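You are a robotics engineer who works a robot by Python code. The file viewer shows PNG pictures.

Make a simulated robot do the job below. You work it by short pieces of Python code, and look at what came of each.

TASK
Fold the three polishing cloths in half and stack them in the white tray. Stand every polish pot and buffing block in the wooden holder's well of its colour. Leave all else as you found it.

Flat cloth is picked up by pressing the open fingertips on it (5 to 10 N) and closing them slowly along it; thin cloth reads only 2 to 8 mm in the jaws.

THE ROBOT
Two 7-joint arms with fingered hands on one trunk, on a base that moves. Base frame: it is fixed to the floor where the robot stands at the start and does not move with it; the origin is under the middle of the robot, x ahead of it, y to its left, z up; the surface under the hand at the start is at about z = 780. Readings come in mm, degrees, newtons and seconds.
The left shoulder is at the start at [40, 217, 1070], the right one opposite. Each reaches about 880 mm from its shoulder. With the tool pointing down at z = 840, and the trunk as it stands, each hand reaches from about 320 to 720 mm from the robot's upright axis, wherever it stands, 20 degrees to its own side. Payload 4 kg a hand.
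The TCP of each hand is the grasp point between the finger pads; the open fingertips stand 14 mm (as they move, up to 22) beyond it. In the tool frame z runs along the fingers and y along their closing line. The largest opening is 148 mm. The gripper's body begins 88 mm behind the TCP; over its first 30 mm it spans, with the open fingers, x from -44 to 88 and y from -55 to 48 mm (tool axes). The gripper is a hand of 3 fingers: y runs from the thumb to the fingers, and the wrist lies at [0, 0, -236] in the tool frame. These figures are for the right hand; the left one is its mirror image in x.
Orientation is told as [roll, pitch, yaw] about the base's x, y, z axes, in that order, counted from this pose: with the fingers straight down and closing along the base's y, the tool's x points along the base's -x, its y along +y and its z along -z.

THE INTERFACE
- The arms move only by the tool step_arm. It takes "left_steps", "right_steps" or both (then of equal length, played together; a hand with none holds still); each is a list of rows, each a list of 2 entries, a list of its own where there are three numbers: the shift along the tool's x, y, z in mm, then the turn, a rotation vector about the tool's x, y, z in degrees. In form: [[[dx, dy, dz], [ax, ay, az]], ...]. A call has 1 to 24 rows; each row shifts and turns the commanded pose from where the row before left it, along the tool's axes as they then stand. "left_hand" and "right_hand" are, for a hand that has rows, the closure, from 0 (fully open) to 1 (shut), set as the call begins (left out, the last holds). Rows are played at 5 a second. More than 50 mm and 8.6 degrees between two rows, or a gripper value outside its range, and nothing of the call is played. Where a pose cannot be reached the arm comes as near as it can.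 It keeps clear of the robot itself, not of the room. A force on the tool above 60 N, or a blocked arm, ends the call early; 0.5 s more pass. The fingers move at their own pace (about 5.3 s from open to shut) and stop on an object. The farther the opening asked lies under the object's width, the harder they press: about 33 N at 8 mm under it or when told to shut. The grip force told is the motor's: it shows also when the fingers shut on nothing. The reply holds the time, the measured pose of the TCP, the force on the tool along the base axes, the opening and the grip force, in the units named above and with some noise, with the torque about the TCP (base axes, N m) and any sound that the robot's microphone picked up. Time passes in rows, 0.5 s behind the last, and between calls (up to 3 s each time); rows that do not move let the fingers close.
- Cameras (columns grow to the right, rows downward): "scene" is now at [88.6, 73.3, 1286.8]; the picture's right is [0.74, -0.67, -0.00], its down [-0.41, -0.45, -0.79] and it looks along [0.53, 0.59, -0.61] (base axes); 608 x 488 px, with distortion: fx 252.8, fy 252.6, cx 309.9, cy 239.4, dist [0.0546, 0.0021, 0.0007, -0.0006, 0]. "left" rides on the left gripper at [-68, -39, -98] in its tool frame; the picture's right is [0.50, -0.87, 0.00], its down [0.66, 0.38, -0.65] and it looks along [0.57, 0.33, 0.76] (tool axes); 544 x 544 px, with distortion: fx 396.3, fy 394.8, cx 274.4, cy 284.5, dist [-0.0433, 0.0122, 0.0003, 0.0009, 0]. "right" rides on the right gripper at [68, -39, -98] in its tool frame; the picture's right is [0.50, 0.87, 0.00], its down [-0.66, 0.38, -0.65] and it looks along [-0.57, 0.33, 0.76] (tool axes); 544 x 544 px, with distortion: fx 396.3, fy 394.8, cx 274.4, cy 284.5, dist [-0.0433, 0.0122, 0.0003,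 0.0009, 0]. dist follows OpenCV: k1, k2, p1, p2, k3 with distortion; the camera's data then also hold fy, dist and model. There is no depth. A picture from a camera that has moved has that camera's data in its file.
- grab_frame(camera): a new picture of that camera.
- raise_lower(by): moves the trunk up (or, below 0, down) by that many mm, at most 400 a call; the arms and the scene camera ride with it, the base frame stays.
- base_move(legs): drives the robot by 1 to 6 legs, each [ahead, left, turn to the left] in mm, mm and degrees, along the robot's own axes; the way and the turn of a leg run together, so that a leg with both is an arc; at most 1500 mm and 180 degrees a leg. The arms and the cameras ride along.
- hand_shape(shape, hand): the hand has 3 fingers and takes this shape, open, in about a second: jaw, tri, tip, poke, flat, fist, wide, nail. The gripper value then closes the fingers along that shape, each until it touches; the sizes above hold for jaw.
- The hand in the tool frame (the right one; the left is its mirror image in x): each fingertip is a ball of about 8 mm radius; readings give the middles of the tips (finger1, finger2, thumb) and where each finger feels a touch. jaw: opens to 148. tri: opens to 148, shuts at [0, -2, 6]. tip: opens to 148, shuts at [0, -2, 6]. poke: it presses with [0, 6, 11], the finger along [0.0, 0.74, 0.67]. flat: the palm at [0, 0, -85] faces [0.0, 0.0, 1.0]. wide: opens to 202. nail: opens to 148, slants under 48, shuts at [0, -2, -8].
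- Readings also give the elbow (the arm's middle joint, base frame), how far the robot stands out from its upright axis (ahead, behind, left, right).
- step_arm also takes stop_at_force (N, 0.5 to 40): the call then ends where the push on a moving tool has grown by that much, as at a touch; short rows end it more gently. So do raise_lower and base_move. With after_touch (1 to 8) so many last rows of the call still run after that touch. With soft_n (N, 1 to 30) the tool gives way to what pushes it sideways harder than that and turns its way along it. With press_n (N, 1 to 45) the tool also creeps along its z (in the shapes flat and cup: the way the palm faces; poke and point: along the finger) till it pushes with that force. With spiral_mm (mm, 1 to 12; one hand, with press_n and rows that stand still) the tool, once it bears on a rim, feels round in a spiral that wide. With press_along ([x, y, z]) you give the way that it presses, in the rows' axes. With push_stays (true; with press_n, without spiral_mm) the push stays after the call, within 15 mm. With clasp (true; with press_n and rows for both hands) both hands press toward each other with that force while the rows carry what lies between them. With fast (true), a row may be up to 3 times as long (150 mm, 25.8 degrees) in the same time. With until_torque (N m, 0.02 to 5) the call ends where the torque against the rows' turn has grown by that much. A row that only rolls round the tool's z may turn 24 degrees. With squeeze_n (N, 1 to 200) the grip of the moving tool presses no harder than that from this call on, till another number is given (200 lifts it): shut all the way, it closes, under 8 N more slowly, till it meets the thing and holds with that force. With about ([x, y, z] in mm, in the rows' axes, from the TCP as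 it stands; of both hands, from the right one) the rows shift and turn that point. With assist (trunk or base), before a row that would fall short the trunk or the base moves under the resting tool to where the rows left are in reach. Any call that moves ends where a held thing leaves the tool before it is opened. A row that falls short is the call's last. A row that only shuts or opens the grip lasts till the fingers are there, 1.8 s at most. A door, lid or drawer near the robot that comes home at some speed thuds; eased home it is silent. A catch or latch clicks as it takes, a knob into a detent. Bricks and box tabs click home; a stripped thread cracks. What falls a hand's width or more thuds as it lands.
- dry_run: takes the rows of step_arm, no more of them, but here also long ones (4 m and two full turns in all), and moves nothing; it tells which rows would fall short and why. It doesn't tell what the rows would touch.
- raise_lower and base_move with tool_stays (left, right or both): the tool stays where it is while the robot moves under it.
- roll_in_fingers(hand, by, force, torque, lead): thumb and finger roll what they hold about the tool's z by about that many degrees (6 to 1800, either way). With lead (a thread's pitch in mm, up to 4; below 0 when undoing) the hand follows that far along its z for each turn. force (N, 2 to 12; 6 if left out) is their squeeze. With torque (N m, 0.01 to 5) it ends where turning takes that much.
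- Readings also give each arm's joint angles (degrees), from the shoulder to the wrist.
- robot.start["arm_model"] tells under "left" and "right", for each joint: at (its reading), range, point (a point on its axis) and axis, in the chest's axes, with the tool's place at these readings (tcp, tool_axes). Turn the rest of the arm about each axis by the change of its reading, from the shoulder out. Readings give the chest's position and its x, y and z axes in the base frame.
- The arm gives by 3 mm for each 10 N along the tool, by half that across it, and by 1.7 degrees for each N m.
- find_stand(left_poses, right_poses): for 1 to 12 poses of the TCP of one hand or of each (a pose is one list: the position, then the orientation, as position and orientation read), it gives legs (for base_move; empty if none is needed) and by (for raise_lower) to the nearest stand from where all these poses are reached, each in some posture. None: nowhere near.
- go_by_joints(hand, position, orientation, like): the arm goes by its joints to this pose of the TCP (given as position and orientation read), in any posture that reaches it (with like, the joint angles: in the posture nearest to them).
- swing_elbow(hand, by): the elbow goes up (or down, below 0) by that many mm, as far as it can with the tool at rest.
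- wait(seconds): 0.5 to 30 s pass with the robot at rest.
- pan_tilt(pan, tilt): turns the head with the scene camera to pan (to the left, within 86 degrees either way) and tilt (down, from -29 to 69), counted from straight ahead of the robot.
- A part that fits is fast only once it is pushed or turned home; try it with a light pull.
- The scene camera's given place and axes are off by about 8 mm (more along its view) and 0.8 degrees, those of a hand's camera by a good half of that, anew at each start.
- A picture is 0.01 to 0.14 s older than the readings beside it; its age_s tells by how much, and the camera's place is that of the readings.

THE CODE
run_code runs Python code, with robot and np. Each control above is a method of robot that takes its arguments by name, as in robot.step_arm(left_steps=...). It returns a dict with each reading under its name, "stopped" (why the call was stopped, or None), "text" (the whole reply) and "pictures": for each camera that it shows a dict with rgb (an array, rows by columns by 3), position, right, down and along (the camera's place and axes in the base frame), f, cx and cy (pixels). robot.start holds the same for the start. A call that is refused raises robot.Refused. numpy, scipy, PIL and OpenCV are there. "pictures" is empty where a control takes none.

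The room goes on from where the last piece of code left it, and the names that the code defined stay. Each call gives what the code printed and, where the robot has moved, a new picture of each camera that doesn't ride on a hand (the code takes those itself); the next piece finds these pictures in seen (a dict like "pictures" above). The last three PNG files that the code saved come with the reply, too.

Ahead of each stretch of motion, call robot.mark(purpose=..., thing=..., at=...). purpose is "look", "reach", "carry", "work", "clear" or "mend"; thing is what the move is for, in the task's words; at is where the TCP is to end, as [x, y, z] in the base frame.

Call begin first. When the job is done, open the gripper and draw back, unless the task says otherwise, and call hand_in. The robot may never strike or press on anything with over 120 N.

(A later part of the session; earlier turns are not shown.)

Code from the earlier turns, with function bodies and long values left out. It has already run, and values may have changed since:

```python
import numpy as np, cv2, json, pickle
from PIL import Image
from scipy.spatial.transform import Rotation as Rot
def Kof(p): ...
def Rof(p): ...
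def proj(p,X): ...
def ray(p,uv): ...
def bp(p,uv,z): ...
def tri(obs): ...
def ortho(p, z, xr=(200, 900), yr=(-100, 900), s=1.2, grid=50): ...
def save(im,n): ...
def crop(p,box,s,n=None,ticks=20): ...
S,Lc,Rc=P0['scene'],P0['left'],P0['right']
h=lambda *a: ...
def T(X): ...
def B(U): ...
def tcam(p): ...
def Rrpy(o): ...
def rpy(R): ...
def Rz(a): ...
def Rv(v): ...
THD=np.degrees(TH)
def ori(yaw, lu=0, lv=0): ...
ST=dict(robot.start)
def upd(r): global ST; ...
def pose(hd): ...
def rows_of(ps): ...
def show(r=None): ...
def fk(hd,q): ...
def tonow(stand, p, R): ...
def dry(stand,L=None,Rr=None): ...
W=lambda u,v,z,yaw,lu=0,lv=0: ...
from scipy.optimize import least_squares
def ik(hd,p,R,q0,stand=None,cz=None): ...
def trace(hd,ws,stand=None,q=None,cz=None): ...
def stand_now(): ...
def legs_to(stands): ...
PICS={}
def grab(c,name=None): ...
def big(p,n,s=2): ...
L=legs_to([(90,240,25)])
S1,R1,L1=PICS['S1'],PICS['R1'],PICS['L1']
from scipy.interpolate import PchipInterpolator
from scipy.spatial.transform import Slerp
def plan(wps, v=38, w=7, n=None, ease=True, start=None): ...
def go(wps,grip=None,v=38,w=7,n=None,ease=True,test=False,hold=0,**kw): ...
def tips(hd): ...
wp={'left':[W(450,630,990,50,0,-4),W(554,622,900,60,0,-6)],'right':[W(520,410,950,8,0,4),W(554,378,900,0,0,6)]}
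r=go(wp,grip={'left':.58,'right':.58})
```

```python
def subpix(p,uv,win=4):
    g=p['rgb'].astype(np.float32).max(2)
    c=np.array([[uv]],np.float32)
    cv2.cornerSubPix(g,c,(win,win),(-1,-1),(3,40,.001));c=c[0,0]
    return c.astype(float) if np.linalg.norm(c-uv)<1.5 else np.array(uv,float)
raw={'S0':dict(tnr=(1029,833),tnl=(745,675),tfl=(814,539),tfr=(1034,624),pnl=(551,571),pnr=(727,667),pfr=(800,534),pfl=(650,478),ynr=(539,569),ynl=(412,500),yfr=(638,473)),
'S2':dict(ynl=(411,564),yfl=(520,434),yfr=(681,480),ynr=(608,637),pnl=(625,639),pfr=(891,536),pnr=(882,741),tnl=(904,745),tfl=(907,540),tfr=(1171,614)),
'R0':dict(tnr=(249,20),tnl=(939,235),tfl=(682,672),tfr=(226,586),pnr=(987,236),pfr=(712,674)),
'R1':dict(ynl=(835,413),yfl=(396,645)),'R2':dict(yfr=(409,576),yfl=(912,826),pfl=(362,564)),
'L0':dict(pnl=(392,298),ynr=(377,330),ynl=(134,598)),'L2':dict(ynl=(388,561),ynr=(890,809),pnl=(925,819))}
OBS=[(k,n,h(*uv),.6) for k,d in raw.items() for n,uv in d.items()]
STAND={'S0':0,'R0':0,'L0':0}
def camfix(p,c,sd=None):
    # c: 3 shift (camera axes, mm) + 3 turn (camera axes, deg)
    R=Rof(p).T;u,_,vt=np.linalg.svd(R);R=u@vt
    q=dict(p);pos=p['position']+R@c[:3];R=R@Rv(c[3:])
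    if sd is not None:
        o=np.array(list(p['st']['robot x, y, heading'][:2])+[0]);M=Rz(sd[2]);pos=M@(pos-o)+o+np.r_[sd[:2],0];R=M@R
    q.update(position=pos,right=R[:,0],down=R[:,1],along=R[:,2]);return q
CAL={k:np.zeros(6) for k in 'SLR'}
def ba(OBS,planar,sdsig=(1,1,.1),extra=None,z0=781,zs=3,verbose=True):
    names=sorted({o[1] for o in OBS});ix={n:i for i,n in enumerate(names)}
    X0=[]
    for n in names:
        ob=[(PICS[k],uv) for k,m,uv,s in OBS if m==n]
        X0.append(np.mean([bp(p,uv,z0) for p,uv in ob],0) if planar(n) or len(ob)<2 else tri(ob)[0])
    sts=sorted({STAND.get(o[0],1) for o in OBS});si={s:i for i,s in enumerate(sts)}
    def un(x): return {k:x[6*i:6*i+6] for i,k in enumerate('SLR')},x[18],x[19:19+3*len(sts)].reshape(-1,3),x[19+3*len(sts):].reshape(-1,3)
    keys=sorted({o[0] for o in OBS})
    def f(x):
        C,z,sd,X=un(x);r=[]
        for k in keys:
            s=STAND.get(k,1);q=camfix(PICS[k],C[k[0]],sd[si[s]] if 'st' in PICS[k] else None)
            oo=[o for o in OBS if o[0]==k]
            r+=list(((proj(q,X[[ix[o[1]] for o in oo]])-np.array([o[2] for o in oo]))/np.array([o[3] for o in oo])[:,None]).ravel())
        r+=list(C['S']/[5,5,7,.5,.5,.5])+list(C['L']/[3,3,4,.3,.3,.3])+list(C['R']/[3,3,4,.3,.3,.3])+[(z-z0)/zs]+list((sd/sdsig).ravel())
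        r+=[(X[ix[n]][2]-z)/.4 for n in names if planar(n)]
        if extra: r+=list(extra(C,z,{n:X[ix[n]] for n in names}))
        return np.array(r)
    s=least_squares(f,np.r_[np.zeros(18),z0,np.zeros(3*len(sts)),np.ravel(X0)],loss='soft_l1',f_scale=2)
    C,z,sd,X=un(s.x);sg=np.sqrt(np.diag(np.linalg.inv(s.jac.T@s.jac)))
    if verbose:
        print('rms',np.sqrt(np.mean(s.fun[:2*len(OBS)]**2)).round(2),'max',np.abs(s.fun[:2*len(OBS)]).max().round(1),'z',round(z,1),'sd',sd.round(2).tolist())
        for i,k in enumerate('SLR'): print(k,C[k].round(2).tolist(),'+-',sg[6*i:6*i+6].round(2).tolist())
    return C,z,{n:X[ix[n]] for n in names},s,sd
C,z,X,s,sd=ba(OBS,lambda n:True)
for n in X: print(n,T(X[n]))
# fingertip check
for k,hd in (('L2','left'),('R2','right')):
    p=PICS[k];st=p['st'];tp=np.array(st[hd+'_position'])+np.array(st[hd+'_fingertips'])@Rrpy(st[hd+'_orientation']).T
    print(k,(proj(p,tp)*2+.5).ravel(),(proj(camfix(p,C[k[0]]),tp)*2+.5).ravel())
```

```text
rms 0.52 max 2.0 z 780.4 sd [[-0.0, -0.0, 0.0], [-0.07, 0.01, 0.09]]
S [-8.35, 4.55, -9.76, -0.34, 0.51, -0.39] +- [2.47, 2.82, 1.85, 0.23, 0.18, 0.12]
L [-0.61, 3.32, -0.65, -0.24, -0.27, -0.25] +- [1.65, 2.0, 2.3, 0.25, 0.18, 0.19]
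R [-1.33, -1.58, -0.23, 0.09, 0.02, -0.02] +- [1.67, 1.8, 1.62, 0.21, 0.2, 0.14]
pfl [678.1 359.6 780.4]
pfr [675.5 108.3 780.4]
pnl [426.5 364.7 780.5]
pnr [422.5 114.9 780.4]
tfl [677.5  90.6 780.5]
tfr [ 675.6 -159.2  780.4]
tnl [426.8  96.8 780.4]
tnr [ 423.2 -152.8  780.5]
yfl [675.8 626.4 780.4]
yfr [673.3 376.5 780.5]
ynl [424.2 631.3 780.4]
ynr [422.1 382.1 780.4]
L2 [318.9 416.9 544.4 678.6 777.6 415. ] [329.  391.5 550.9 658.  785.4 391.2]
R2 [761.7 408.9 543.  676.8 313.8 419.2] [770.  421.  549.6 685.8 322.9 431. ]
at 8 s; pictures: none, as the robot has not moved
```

```python
CAL=C
def cp(k): return camfix(PICS[k],CAL[k[0]])
def hsvmask(im,col):
    hs=cv2.cvtColor(im,cv2.COLOR_RGB2HSV).astype(int);H,Sa,V=hs[...,0],hs[...,1],hs[...,2]
    return {'y':(H>17)&(H<32)&(Sa>130)&(V>110),'p':((H>160)|(H<3))&(Sa>60)&(V>115),'t':(H>78)&(H<98)&(Sa>90)&(V>70)}[col]
def edges(k,col,vr):
    im=ortho(tcam(cp(k)),780.4,(410,696),vr,s=1,grid=0);m=hsvmask(im,col)
    us=696-.5-np.arange(m.shape[0]);vs=vr[1]-.5-np.arange(m.shape[1])
    a=[(vs[j],us[m[:,j]].min(),us[m[:,j]].max()) for j in range(25,m.shape[1]-20,30) if m[:,j].any()]
    b=[(us[i],vs[m[i]].min(),vs[m[i]].max()) for i in (105,125,145,165,185) if m[i].any()]
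    print(k,col,'v,near,far',np.array(a).round().tolist(),'\n   u,right,left',np.array(b).round().tolist())
edges('S1','y',(368,645));edges('S1','p',(100,372));edges('R0','t',(-168,104));edges('R1','y',(368,645));edges('R2','y',(368,645));edges('L2','y',(368,645))
print(tips('left'),tips('right'))
```

```text
S1 y v,near,far [[620.0, 426.0, 678.0], [590.0, 430.0, 680.0], [560.0, 432.0, 682.0], [530.0, 430.0, 684.0], [500.0, 428.0, 686.0], [470.0, 428.0, 682.0], [440.0, 428.0, 678.0], [410.0, 424.0, 676.0]] 
   u,right,left [[590.0, 372.0, 626.0], [570.0, 372.0, 628.0], [550.0, 372.0, 630.0], [530.0, 374.0, 622.0], [510.0, 378.0, 620.0]]
S1 p v,near,far [[346.0, 428.0, 680.0], [316.0, 432.0, 682.0], [286.0, 432.0, 682.0], [256.0, 430.0, 686.0], [226.0, 430.0, 686.0], [196.0, 432.0, 682.0], [166.0, 430.0, 678.0], [136.0, 424.0, 676.0]] 
   u,right,left [[590.0, 104.0, 358.0], [570.0, 104.0, 360.0], [550.0, 104.0, 362.0], [530.0, 108.0, 362.0], [510.0, 110.0, 362.0]]
R0 t v,near,far [[78.0, 430.0, 678.0], [48.0, 434.0, 678.0], [18.0, 434.0, 680.0], [-12.0, 432.0, 684.0], [-42.0, 432.0, 684.0], [-72.0, 432.0, 680.0], [-102.0, 432.0, 676.0], [-132.0, 426.0, 674.0]] 
   u,right,left [[590.0, -162.0, 86.0], [570.0, -164.0, 88.0], [550.0, -162.0, 90.0], [530.0, -160.0, 92.0], [510.0, -158.0, 92.0]]
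R1 y v,near,far [[620.0, 428.0, 678.0], [590.0, 432.0, 678.0], [560.0, 432.0, 680.0], [530.0, 432.0, 682.0], [500.0, 430.0, 684.0], [470.0, 430.0, 682.0], [440.0, 438.0, 676.0], [410.0, 480.0, 642.0]] 
   u,right,left [[590.0, 372.0, 622.0], [570.0, 372.0, 624.0], [550.0, 372.0, 626.0], [530.0, 374.0, 626.0], [510.0, 386.0, 626.0]]
R2 y v,near,far [[620.0, 632.0, 676.0], [590.0, 600.0, 676.0], [560.0, 572.0, 678.0], [530.0, 568.0, 682.0], [500.0, 488.0, 684.0], [470.0, 464.0, 680.0], [440.0, 440.0, 670.0], [410.0, 452.0, 674.0]] 
   u,right,left [[590.0, 372.0, 578.0], [570.0, 372.0, 548.0], [550.0, 372.0, 428.0], [530.0, 374.0, 444.0], [510.0, 378.0, 528.0]]
L2 y v,near,far [[620.0, 426.0, 628.0], [590.0, 432.0, 646.0], [560.0, 438.0, 662.0], [530.0, 430.0, 638.0], [500.0, 428.0, 616.0], [470.0, 430.0, 532.0], [440.0, 430.0, 534.0], [410.0, 428.0, 508.0]] 
   u,right,left [[590.0, 474.0, 622.0], [570.0, 562.0, 624.0], [550.0, 572.0, 626.0], [530.0, 424.0, 626.0], [510.0, 412.0, 628.0]]
[[553.3 661.5 899.1]
 [519.4 603.8 893.7]
 [587.5 602.8 893. ]] [[518.7 395.6 892.4]
 [586.5 396.6 893. ]
 [553.1 338.5 899.2]]
at 8 s; pictures: none, as the robot has not moved
```

```python
Z0=[[0,0,0],[0,0,0]]
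robot.mark(purpose='reach',thing='yellow polishing cloth',at=B([551,374,798]).round().tolist())
r=go({'left':[W(554,625,803,60,0,-6)],'right':[W(551,374,803,0,0,6)]},v=30)
show()
r=upd(robot.step_arm(left_steps=[Z0]*4,right_steps=[Z0]*4,press_n=7));print(r['text'])
show();print(tips('left'),tips('right'))
for c in ('left','right'): big(grab(c,c[0].upper()+'3'),c+'.png',1.5)
```

```text
["left joints allow a turn about the tool's z of: [140.0, -220.0]", "right joints allow a turn about the tool's z of: [160.0, -250.0]"]
left T [553.9 625.2 803.6] rpyT [ 3.  -5.5 59.8] F [0.2, -0.1, 0.6] w 62.7 gf 0.1 q [  91.   27.  -97.   82. -127.  105.  -31.] elb [ 297.  714. 1072.]
right T [551.9 373.4 802.9] rpyT [-6.1 -0.1 -0.1] F [0.0, 0.4, 0.1] w 62.7 gf 0.1 q [  95.   18. -103.   97.  126. -101.   44.] elb [ 577.  123. 1096.]
base [ 93.  237.5] 23.8 chest z 1069.0 stopped None t 9.3
clock: 10.5
left_position: [369.2, 749.9, 798.1]
left_orientation: [2.8, -5.4, 75.2]
left_contact_force: [-0.3, -0.9, 7.6]
left_mean force: [0.09, -0.45, 3.41]
left_torque: [-0.12, 0.02, 0.0]
left_grip_width: 63.0
left_grip_force: 0.1
left_shape: jaw
left_fingertips: [[-33.7, 19.9, 5.8], [33.5, 20.5, 4.5], [0.2, -39.2, 6.0]]
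left_touch: [-, [36.4, 16.4, 14.8], -]
left_joint angles: [90.2, 26.6, -96.9, 81.4, -127.0, 104.0, -31.4]
left_elbow: [98.0, 767.0, 1067.0]
right_position: [432.4, 505.6, 797.3]
right_orientation: [-5.6, 0.0, 15.1]
right_contact_force: [-0.2, 0.5, 7.7]
right_mean force: [-0.13, 0.62, 3.51]
right_torque: [0.12, 0.15, 0.0]
right_grip_width: 63.3
right_grip_force: 0.0
right_shape: jaw
right_fingertips: [[33.8, 18.1, 4.9], [-33.8, 18.3, 6.6], [-0.3, -38.5, 6.2]]
right_touch: [-, [-31.1, 23.0, 15.0], -]
right_joint angles: [94.4, 17.9, -102.9, 97.3, 124.8, -100.5, 43.8]
right_elbow: [524.9, 270.9, 1090.0]
left joints allow a turn about the tool's z of: [140.0, -220.0]
right joints allow a turn about the tool's z of: [160.0, -250.0]
trunk travel left (down, up): [-239.0, 266.0]
robot x, y, heading: [27.0, 253.6, 39.1]
stands out: [680.0, 280.0, 430.0, 360.0]
chest position: [30.6, 255.6, 1069.1]
chest axes: [[0.774, 0.6332, -0.0037], [-0.6332, 0.774, -0.0003], [0.0027, 0.0026, 1.0]]
head pan, tilt: [-2.9, 45.1]
left T [554.  625.9 798.1] rpyT [ 2.8 -5.4 59.9] F [-0.3, -0.9, 7.6] w 63.0 gf 0.1 q [  90.   27.  -97.   81. -127.  104.  -31.] elb [ 297.  714. 1067.]
right T [550.5 373.6 797.3] rpyT [-5.6  0.  -0.2] F [-0.2, 0.5, 7.7] w 63.3 gf 0.0 q [  94.   18. -103.   97.  125. -100.   44.] elb [ 578.  123. 1090.]
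base [ 93.  237.5] 23.8 chest z 1069.1 stopped None t 10.5
[[553.6 665.4 796.5]
 [519.5 607.7 791.5]
 [587.9 606.9 790.2]] [[516.8 391.2 790.7]
 [584.3 391.  788.9]
 [550.7 334.7 794.9]]
at 11 s; pictures: scene, left.png, right.png
```

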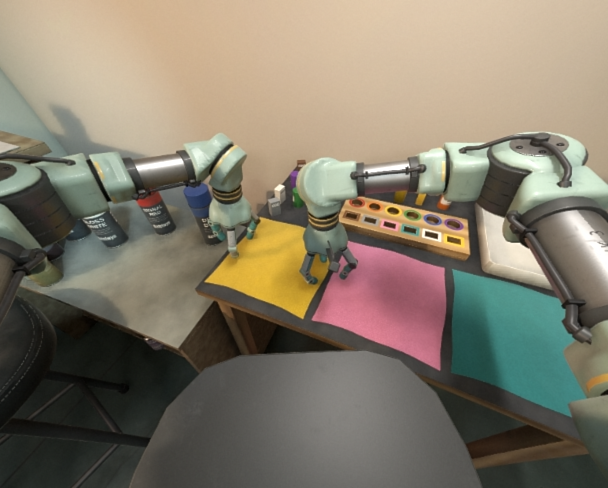

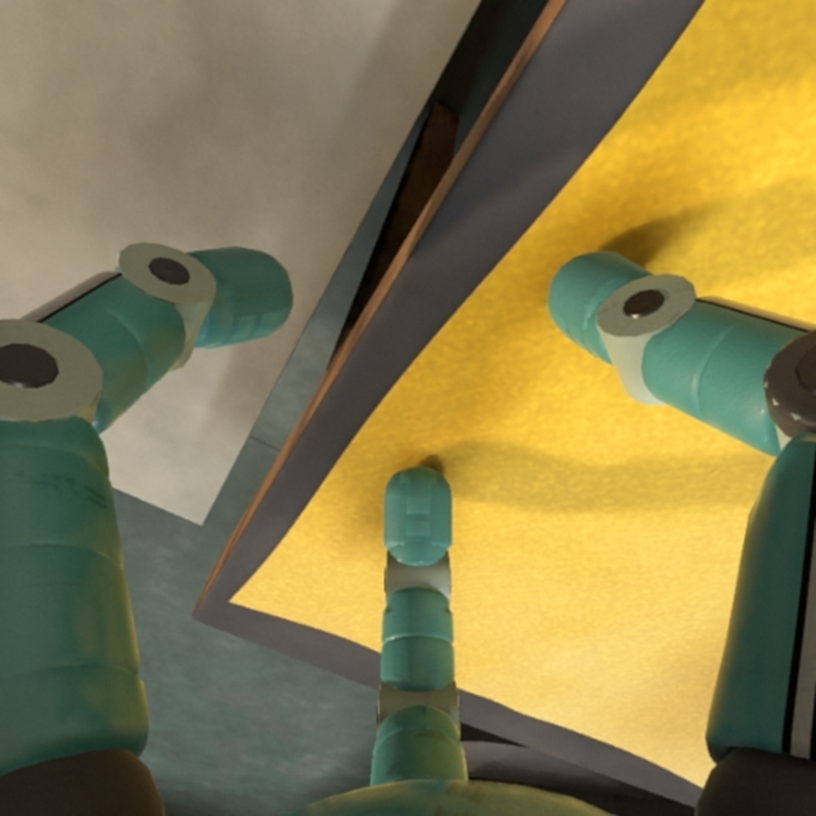

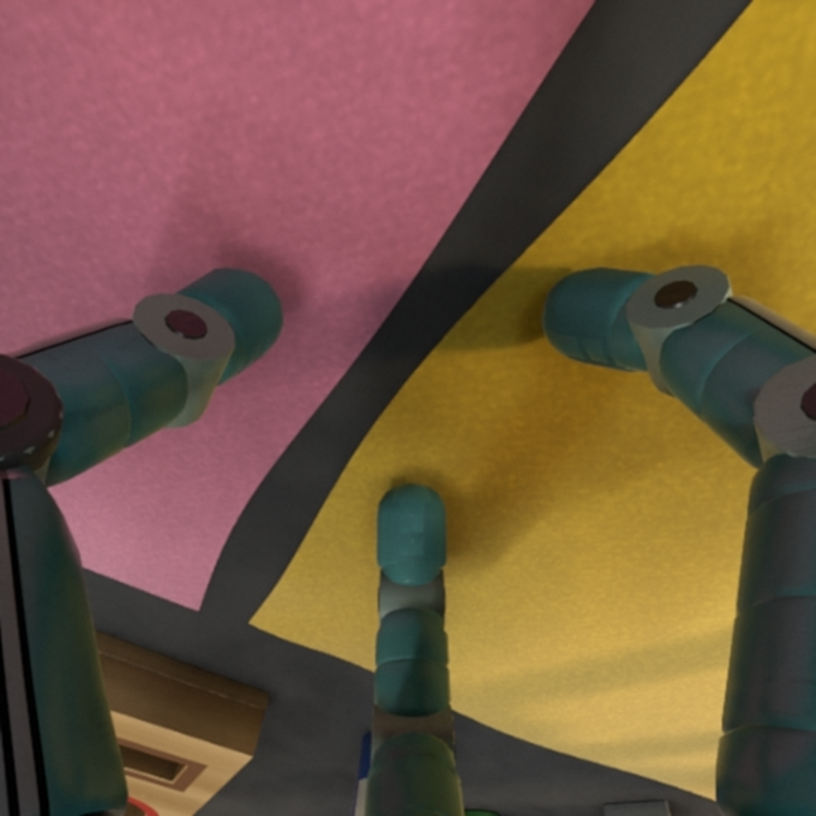

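```python
robot.mark(purpose='work',thing='yellow polishing cloth',at=B([551,388,797]).round().tolist())
dl=np.array([.861,-.508,0])*1.35;dr=np.array([0,1.,0])*1.35
r=upd(robot.step_arm(left_steps=[[dl.tolist(),[0,0,0]]]*11+[Z0]*3,right_steps=[[dr.tolist(),[0,0,0]]]*11+[Z0]*3,left_hand=1,right_hand=1,press_n=7));print(r['text'])
show();print(tips('left'),tips('right'))
for c in ('left','right'): big(grab(c,c[0].upper()+'4'),c+'.png',1.5)
crop(grab('scene','S4'),(170,160,400,340),4,'c1.png');
```

```text
clock: 13.9
left_position: [372.4, 734.9, 797.8]
left_orientation: [3.0, -5.4, 75.2]
left_contact_force: [-3.1, -1.1, 7.1]
left_mean force: [-3.91, -0.24, 8.37]
left_torque: [-0.06, -0.02, 0.01]
left_grip_width: 21.3
left_grip_force: 0.1
left_shape: jaw
left_fingertips: [[-2.5, -1.3, 5.7], [12.8, 9.7, 7.0], [0.2, -30.1, 5.3]]
left_touch: [-, [12.7, 3.9, 16.5], -]
left_joint angles: [90.1, 25.6, -96.9, 82.8, -127.3, 104.6, -29.2]
left_elbow: [104.0, 764.0, 1067.0]
right_position: [429.3, 519.6, 794.4]
right_orientation: [-5.9, -0.1, 15.3]
right_contact_force: [-0.3, -1.4, 3.6]
right_mean force: [-0.12, -1.53, 3.17]
right_torque: [-0.05, -0.1, -0.01]
right_grip_width: 2.2
right_grip_force: 0.1
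right_shape: jaw
right_fingertips: [[14.1, 6.4, 3.9], [-13.2, 3.6, 4.4], [0.6, 5.9, 3.3]]
right_joint angles: [93.9, 15.4, -102.9, 94.2, 125.1, -100.8, 43.0]
right_elbow: [518.0, 285.0, 1088.0]
left joints allow a turn about the tool's z of: [150.0, -220.0]
right joints allow a turn about the tool's z of: [160.0, -250.0]
trunk travel left (down, up): [-239.0, 266.0]
robot x, y, heading: [27.0, 253.6, 39.1]
stands out: [680.0, 280.0, 420.0, 350.0]
chest position: [30.6, 255.7, 1069.0]
chest axes: [[0.7741, 0.6331, -0.0037], [-0.6331, 0.7741, -0.0003], [0.0027, 0.0026, 1.0]]
head pan, tilt: [-2.9, 45.1]
left T [553.1 610.6 797.8] rpyT [ 3.  -5.4 59.9] F [-3.1, -1.1, 7.1] w 21.3 gf 0.1 q [  90.   26.  -97.   83. -127.  105.  -29.] elb [ 302.  709. 1067.]
right T [551.2 387.9 794.4] rpyT [-5.9 -0.1  0. ] F [-0.3, -1.4, 3.6] w 2.2 gf 0.1 q [  94.   15. -103.   94.  125. -101.   43.] elb [ 575.  138. 1088.]
base [ 93.  237.5] 23.8 chest z 1069.0 stopped None t 13.9
[[555.5 612.7 792.3]
 [538.3 605.1 790.1]
 [579.1 596.  790.9]] [[537.1 393.9 789.8]
 [564.4 391.  789.7]
 [550.6 393.4 790.5]]
at 14 s; pictures: scene, left.png, right.png, c1.png
```

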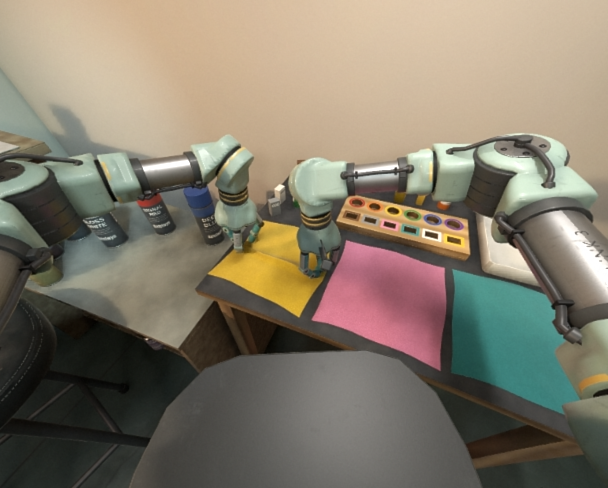

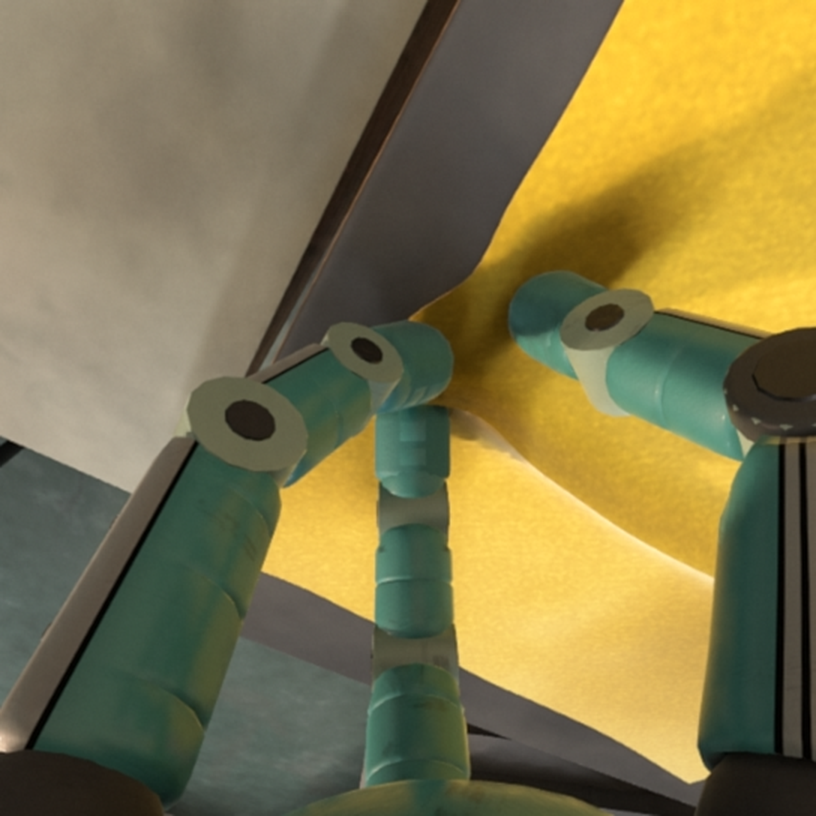

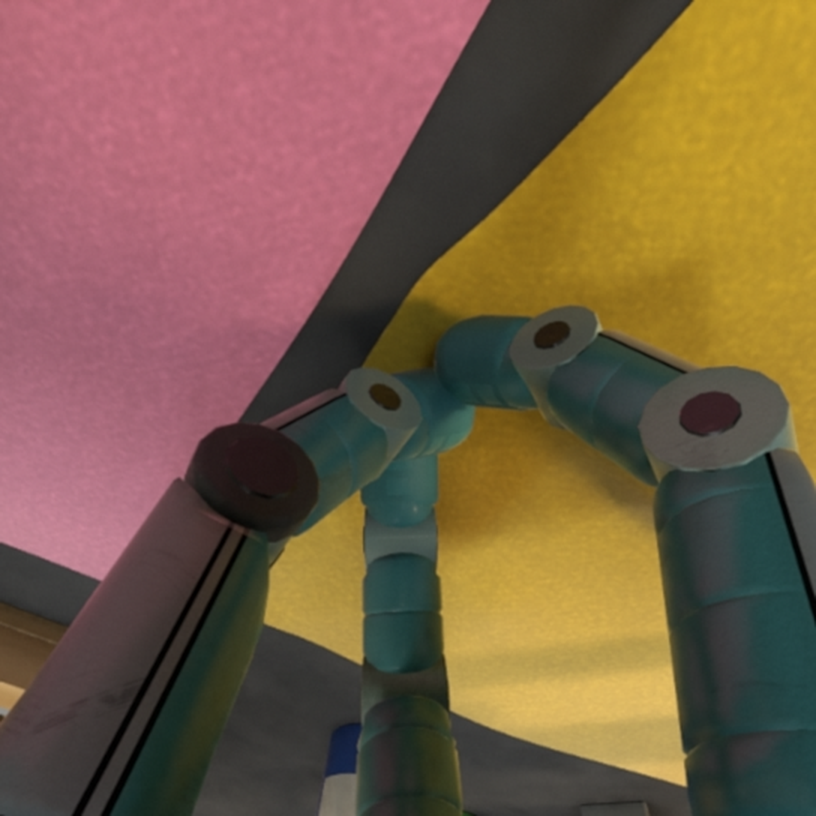

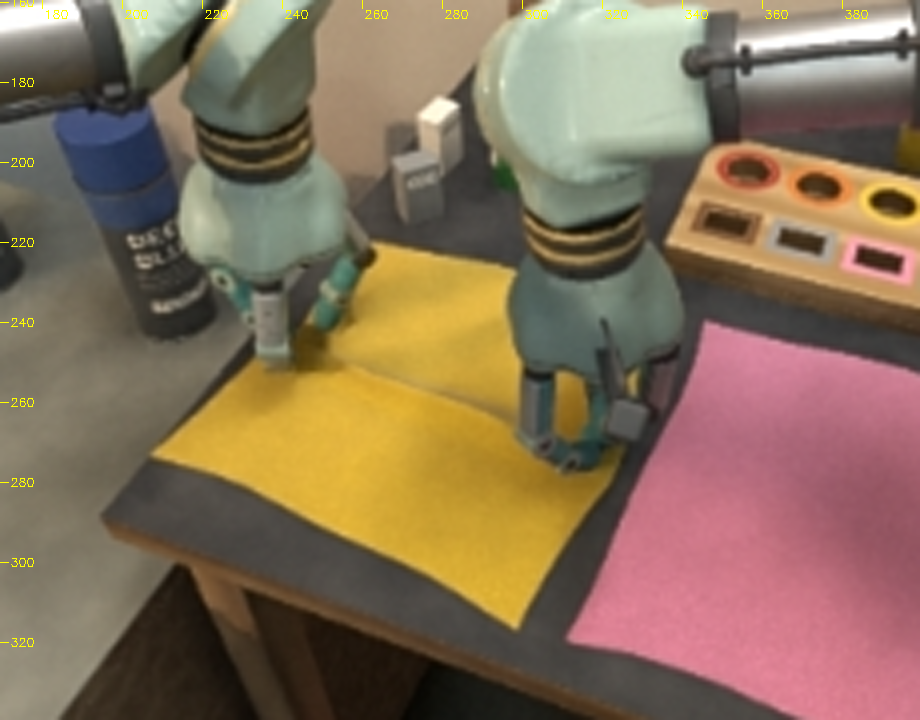

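```python
r=robot.grab_frame(camera='scene');print(r['text']);print(r.keys())
save(ortho(tcam(cp('S4')),780.4,(390,760),(300,700),s=2.5),'o1.png')
crop(grab('left','L4b'),(180,130,544,420),3,'c1.png');crop(grab('right','R4b'),(150,130,480,420),3,'c2.png');
```

```text
taken
dict_keys(['stopped', 'text', 'taken', 'pictures'])
at 14 s; pictures: o1.png, c1.png, c2.png
```

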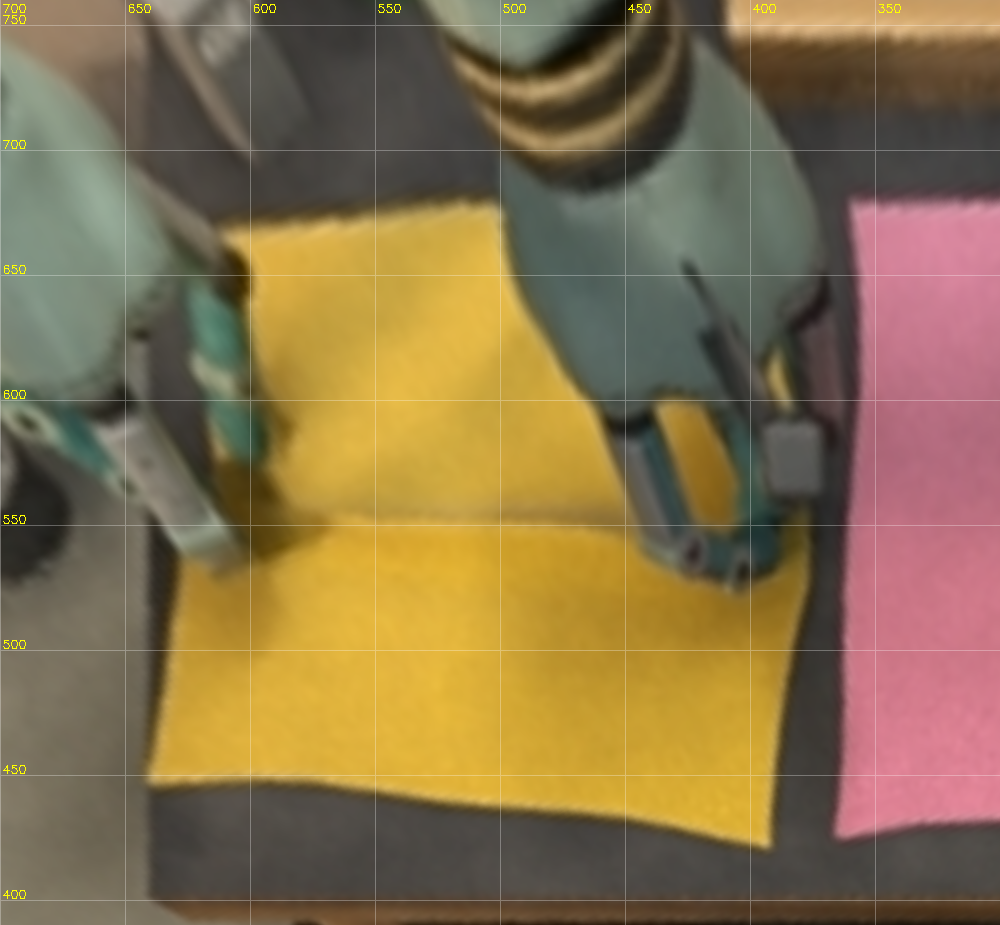

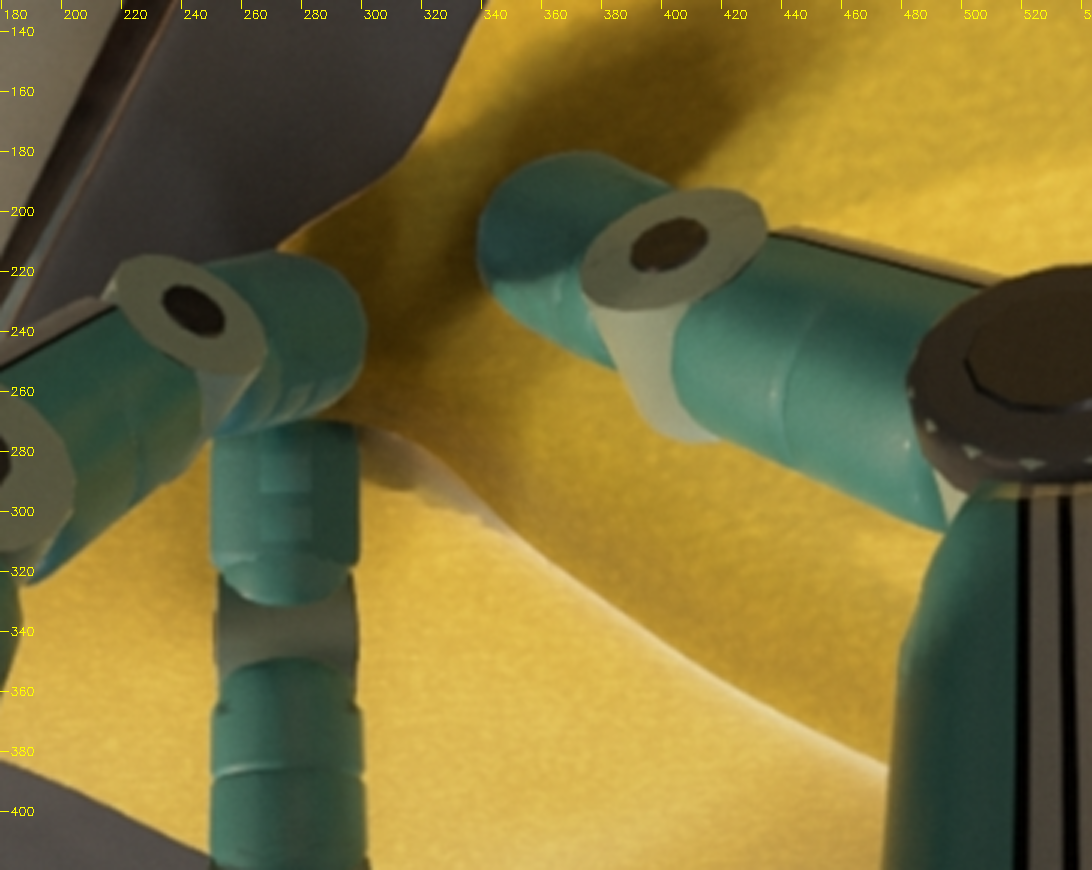

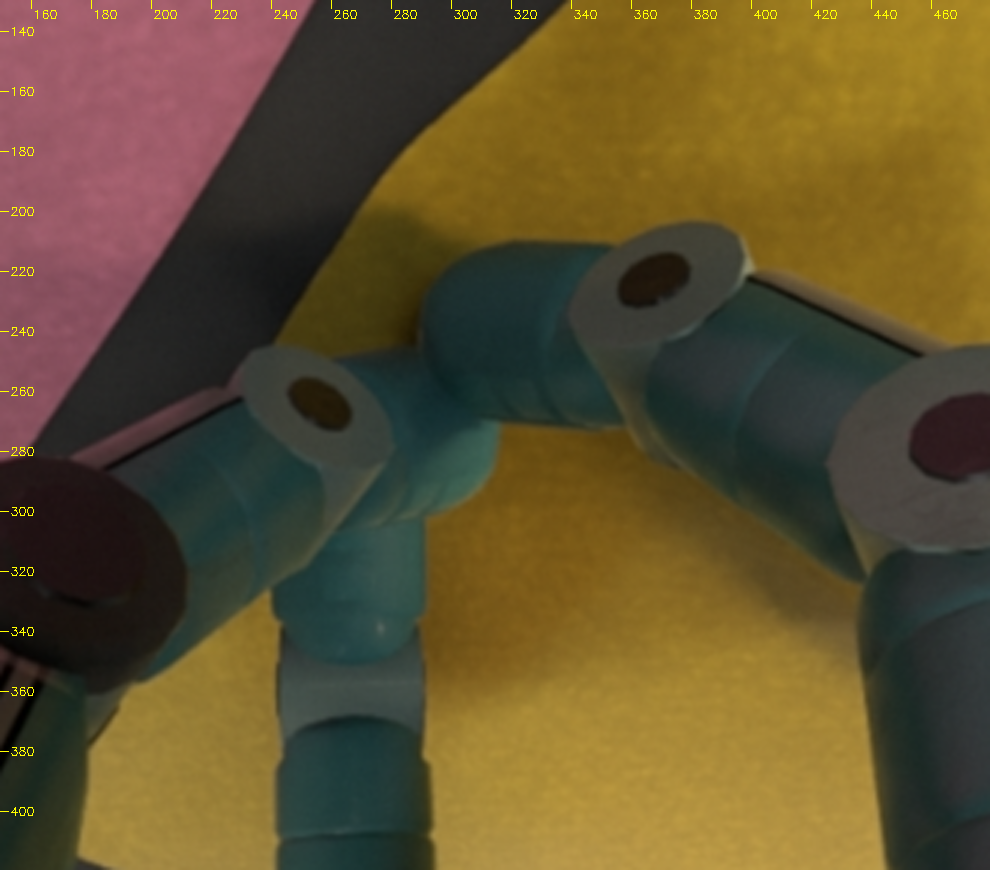

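```python
r=upd(robot.wait(seconds=1));print(r['text'])
for c in ('left','right'): big(grab(c,c[0].upper()+'4c'),c+'.png',1.5)
```

```text
clock: 14.9
left_position: [372.8, 735.5, 795.5]
left_orientation: [3.0, -5.5, 75.1]
left_contact_force: [-0.1, -0.3, 4.4]
left_mean force: [-1.93, -0.96, 4.78]
left_torque: [-0.11, -0.08, -0.01]
left_grip_width: 15.7
left_grip_force: 0.1
left_shape: jaw
left_fingertips: [[-1.2, -7.8, 4.0], [7.9, 2.9, 4.8], [-0.6, -18.4, 1.0]]
left_touch: [-, [8.9, -1.3, 13.8], -]
left_joint angles: [89.9, 25.5, -96.9, 82.8, -127.5, 104.3, -29.1]
left_elbow: [104.0, 763.0, 1066.0]
right_position: [429.1, 522.1, 798.2]
right_orientation: [-5.6, -0.3, 15.3]
right_contact_force: [-1.5, 3.3, 11.7]
right_mean force: [-1.03, 1.32, 7.65]
right_torque: [0.03, -0.12, 0.04]
right_grip_width: 0.0
right_grip_force: 0.1
right_shape: jaw
right_fingertips: [[11.2, 3.2, 7.7], [-11.4, 0.2, 7.5], [0.1, 0.7, 6.2]]
right_joint angles: [94.3, 15.4, -102.7, 94.2, 125.3, -100.8, 43.1]
right_elbow: [517.0, 285.0, 1090.0]
trunk travel left (down, up): [-239.0, 266.0]
robot x, y, heading: [27.0, 253.7, 39.1]
stands out: [680.0, 280.0, 420.0, 350.0]
chest position: [30.6, 256.4, 1069.0]
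chest axes: [[0.774, 0.6332, -0.0041], [-0.6332, 0.774, -0.0008], [0.0027, 0.0032, 1.0]]
head pan, tilt: [-2.9, 45.1]
at 16 s; pictures: scene, left.png, right.png
```

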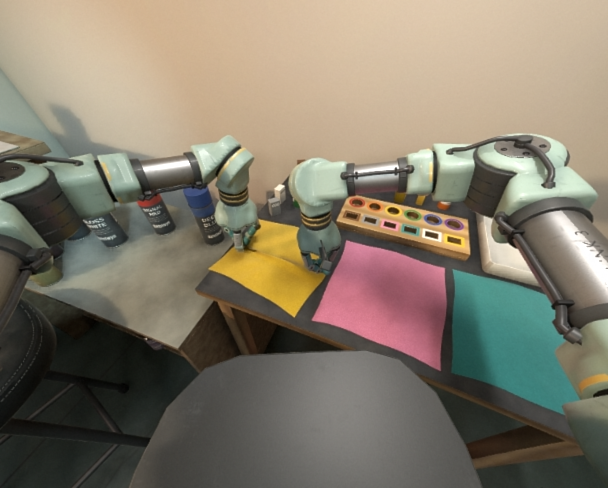

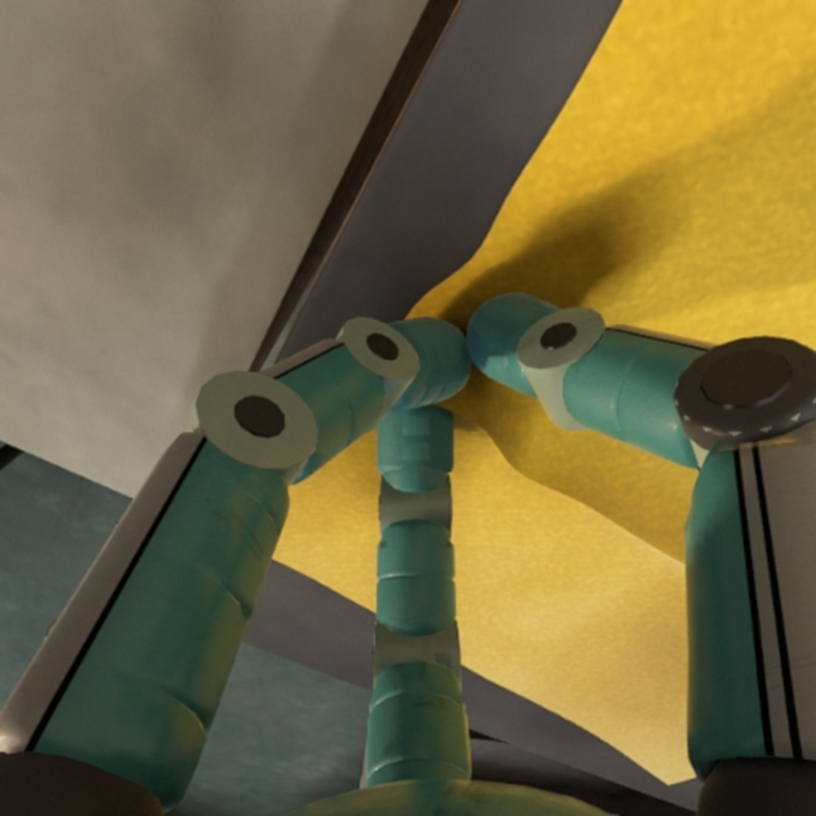

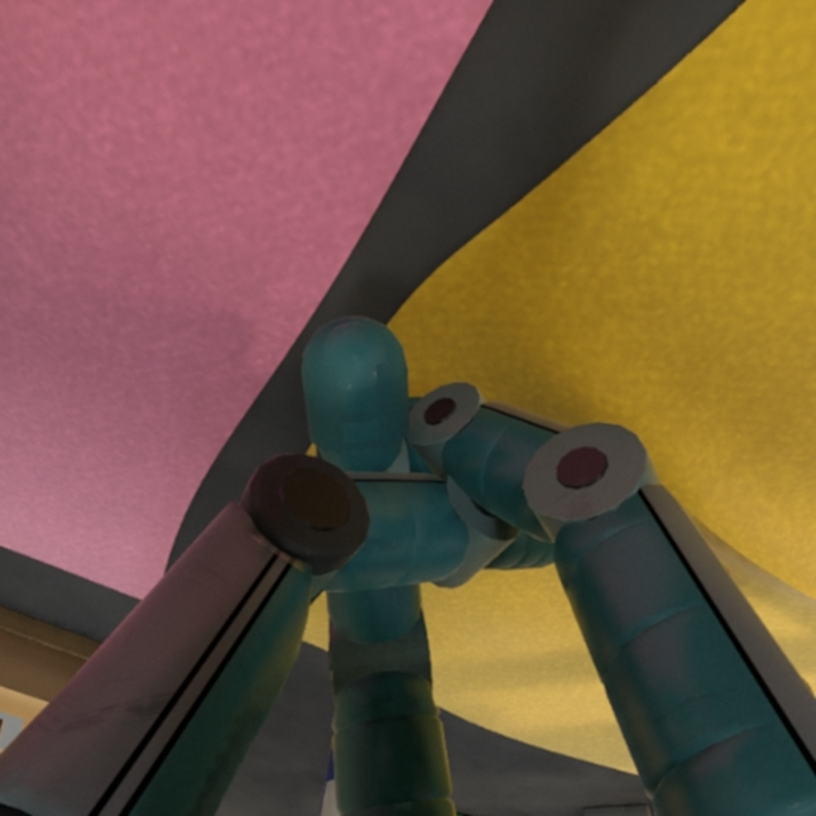

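```python
r=upd(robot.wait(seconds=1.5));print(r['text'])
for c in ('left','right'): big(grab(c,c[0].upper()+'4d'),c+'.png',1.5)
crop(grab('scene','S4d'),(190,190,370,330),6,'c1.png');
```

```text
clock: 20.0
left_position: [374.2, 735.3, 797.6]
left_orientation: [2.8, -5.6, 75.1]
left_contact_force: [0.6, -0.2, 5.6]
left_mean force: [0.81, -0.47, 6.27]
left_torque: [-0.03, -0.09, -0.02]
left_grip_width: 0.0
left_grip_force: 32.9
left_shape: jaw
left_fingertips: [[-2.6, -1.5, 6.1], [10.2, 6.7, 6.4], [0.1, -9.3, 6.6]]
left_touch: [-, [10.5, 1.4, 15.2], -]
left_joint angles: [90.1, 25.5, -96.8, 82.9, -127.5, 104.4, -29.0]
left_elbow: [104.0, 764.0, 1067.0]
right_position: [430.6, 520.3, 794.2]
right_orientation: [-5.9, -0.2, 15.3]
right_contact_force: [2.4, 1.5, 5.5]
right_mean force: [0.45, 0.5, 1.34]
right_torque: [-0.09, -0.22, 0.02]
right_grip_width: 0.0
right_grip_force: 28.5
right_shape: jaw
right_fingertips: [[2.4, -1.8, 5.5], [-3.8, -10.0, 2.5], [0.1, 15.5, -6.3]]
right_joint angles: [94.0, 15.4, -102.9, 94.2, 125.0, -100.8, 43.1]
right_elbow: [518.0, 285.0, 1088.0]
trunk travel left (down, up): [-239.0, 266.0]
robot x, y, heading: [27.0, 253.6, 39.1]
stands out: [680.0, 280.0, 420.0, 350.0]
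chest position: [31.6, 256.1, 1069.0]
chest axes: [[0.774, 0.6331, -0.0047], [-0.6331, 0.774, 0.0], [0.0036, 0.003, 1.0]]
head pan, tilt: [-2.9, 45.1]
at 22 s; pictures: scene, left.png, right.png, c1.png
```

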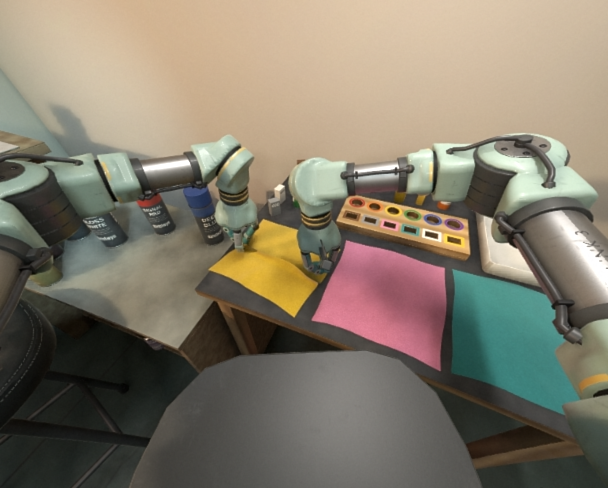

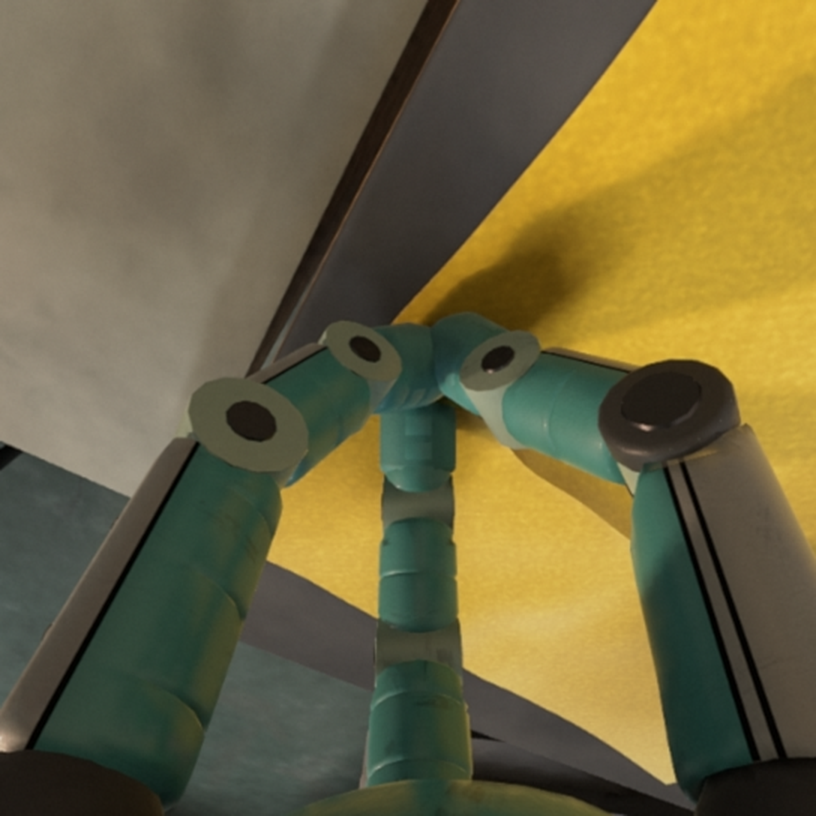

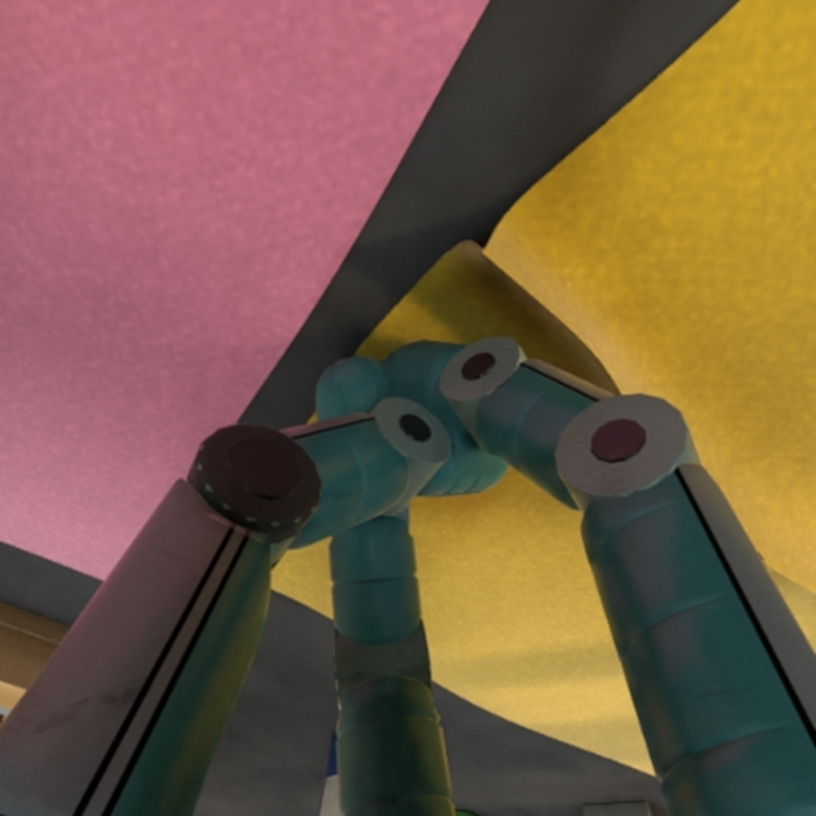

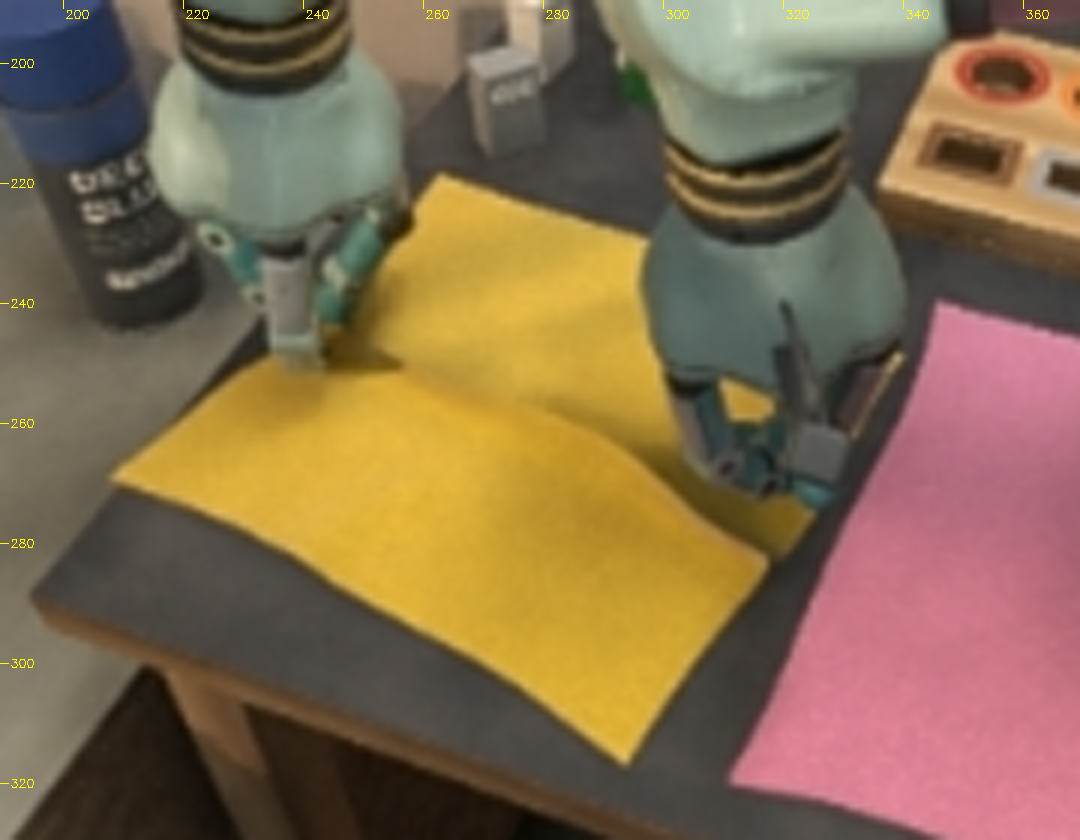

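```python
robot.mark(purpose='mend',thing='yellow polishing cloth',at=B([551,368,835]).round().tolist())
r=go({'left':[W(553,611,815,60,0,-6),W(554,622,835,60,0,-5)],'right':[W(551,388,815,0,0,6),W(551,372,835,0,0,5)]},grip={'left':.32,'right':.32},v=8,hold=10)
show();print(ST['left_fingertips'],ST['right_fingertips'])
for c in ('left','right'): big(grab(c,c[0].upper()+'5'),c+'.png',1.5)
grab('scene','S5');save(ortho(tcam(cp('S5')),780.4,(390,760),(300,700),s=2.5),'o1.png')
```

```text
["left joints allow a turn about the tool's z of: [140.0, -230.0]", "right joints allow a turn about the tool's z of: [160.0, -250.0]"]
left T [553.3 622.3 831.7] rpyT [ 2.7 -4.  60.3] F [-0.2, -0.6, 0.1] w 101.9 gf 0.0 q [  94.   27.  -97.   82. -124.  107.  -33.] elb [ 296.  714. 1089.]
right T [550.1 371.8 833.3] rpyT [-5.   0.4 -0. ] F [-0.2, -0.2, 0.8] w 100.0 gf 0.1 q [  99.   19. -102.   99.  130. -102.   44.] elb [ 576.  116. 1118.]
base [ 93.  237.5] 23.8 chest z 1068.9 stopped None t 25.9
[[-50.6, 28.9, 5.9], [50.2, 29.1, 5.7], [0.0, -57.6, 5.5]] [[51.5, 29.0, 5.2], [-50.8, 28.9, 5.8], [-0.9, -58.2, 5.6]]
at 26 s; pictures: scene, left.png, right.png, o1.png
```

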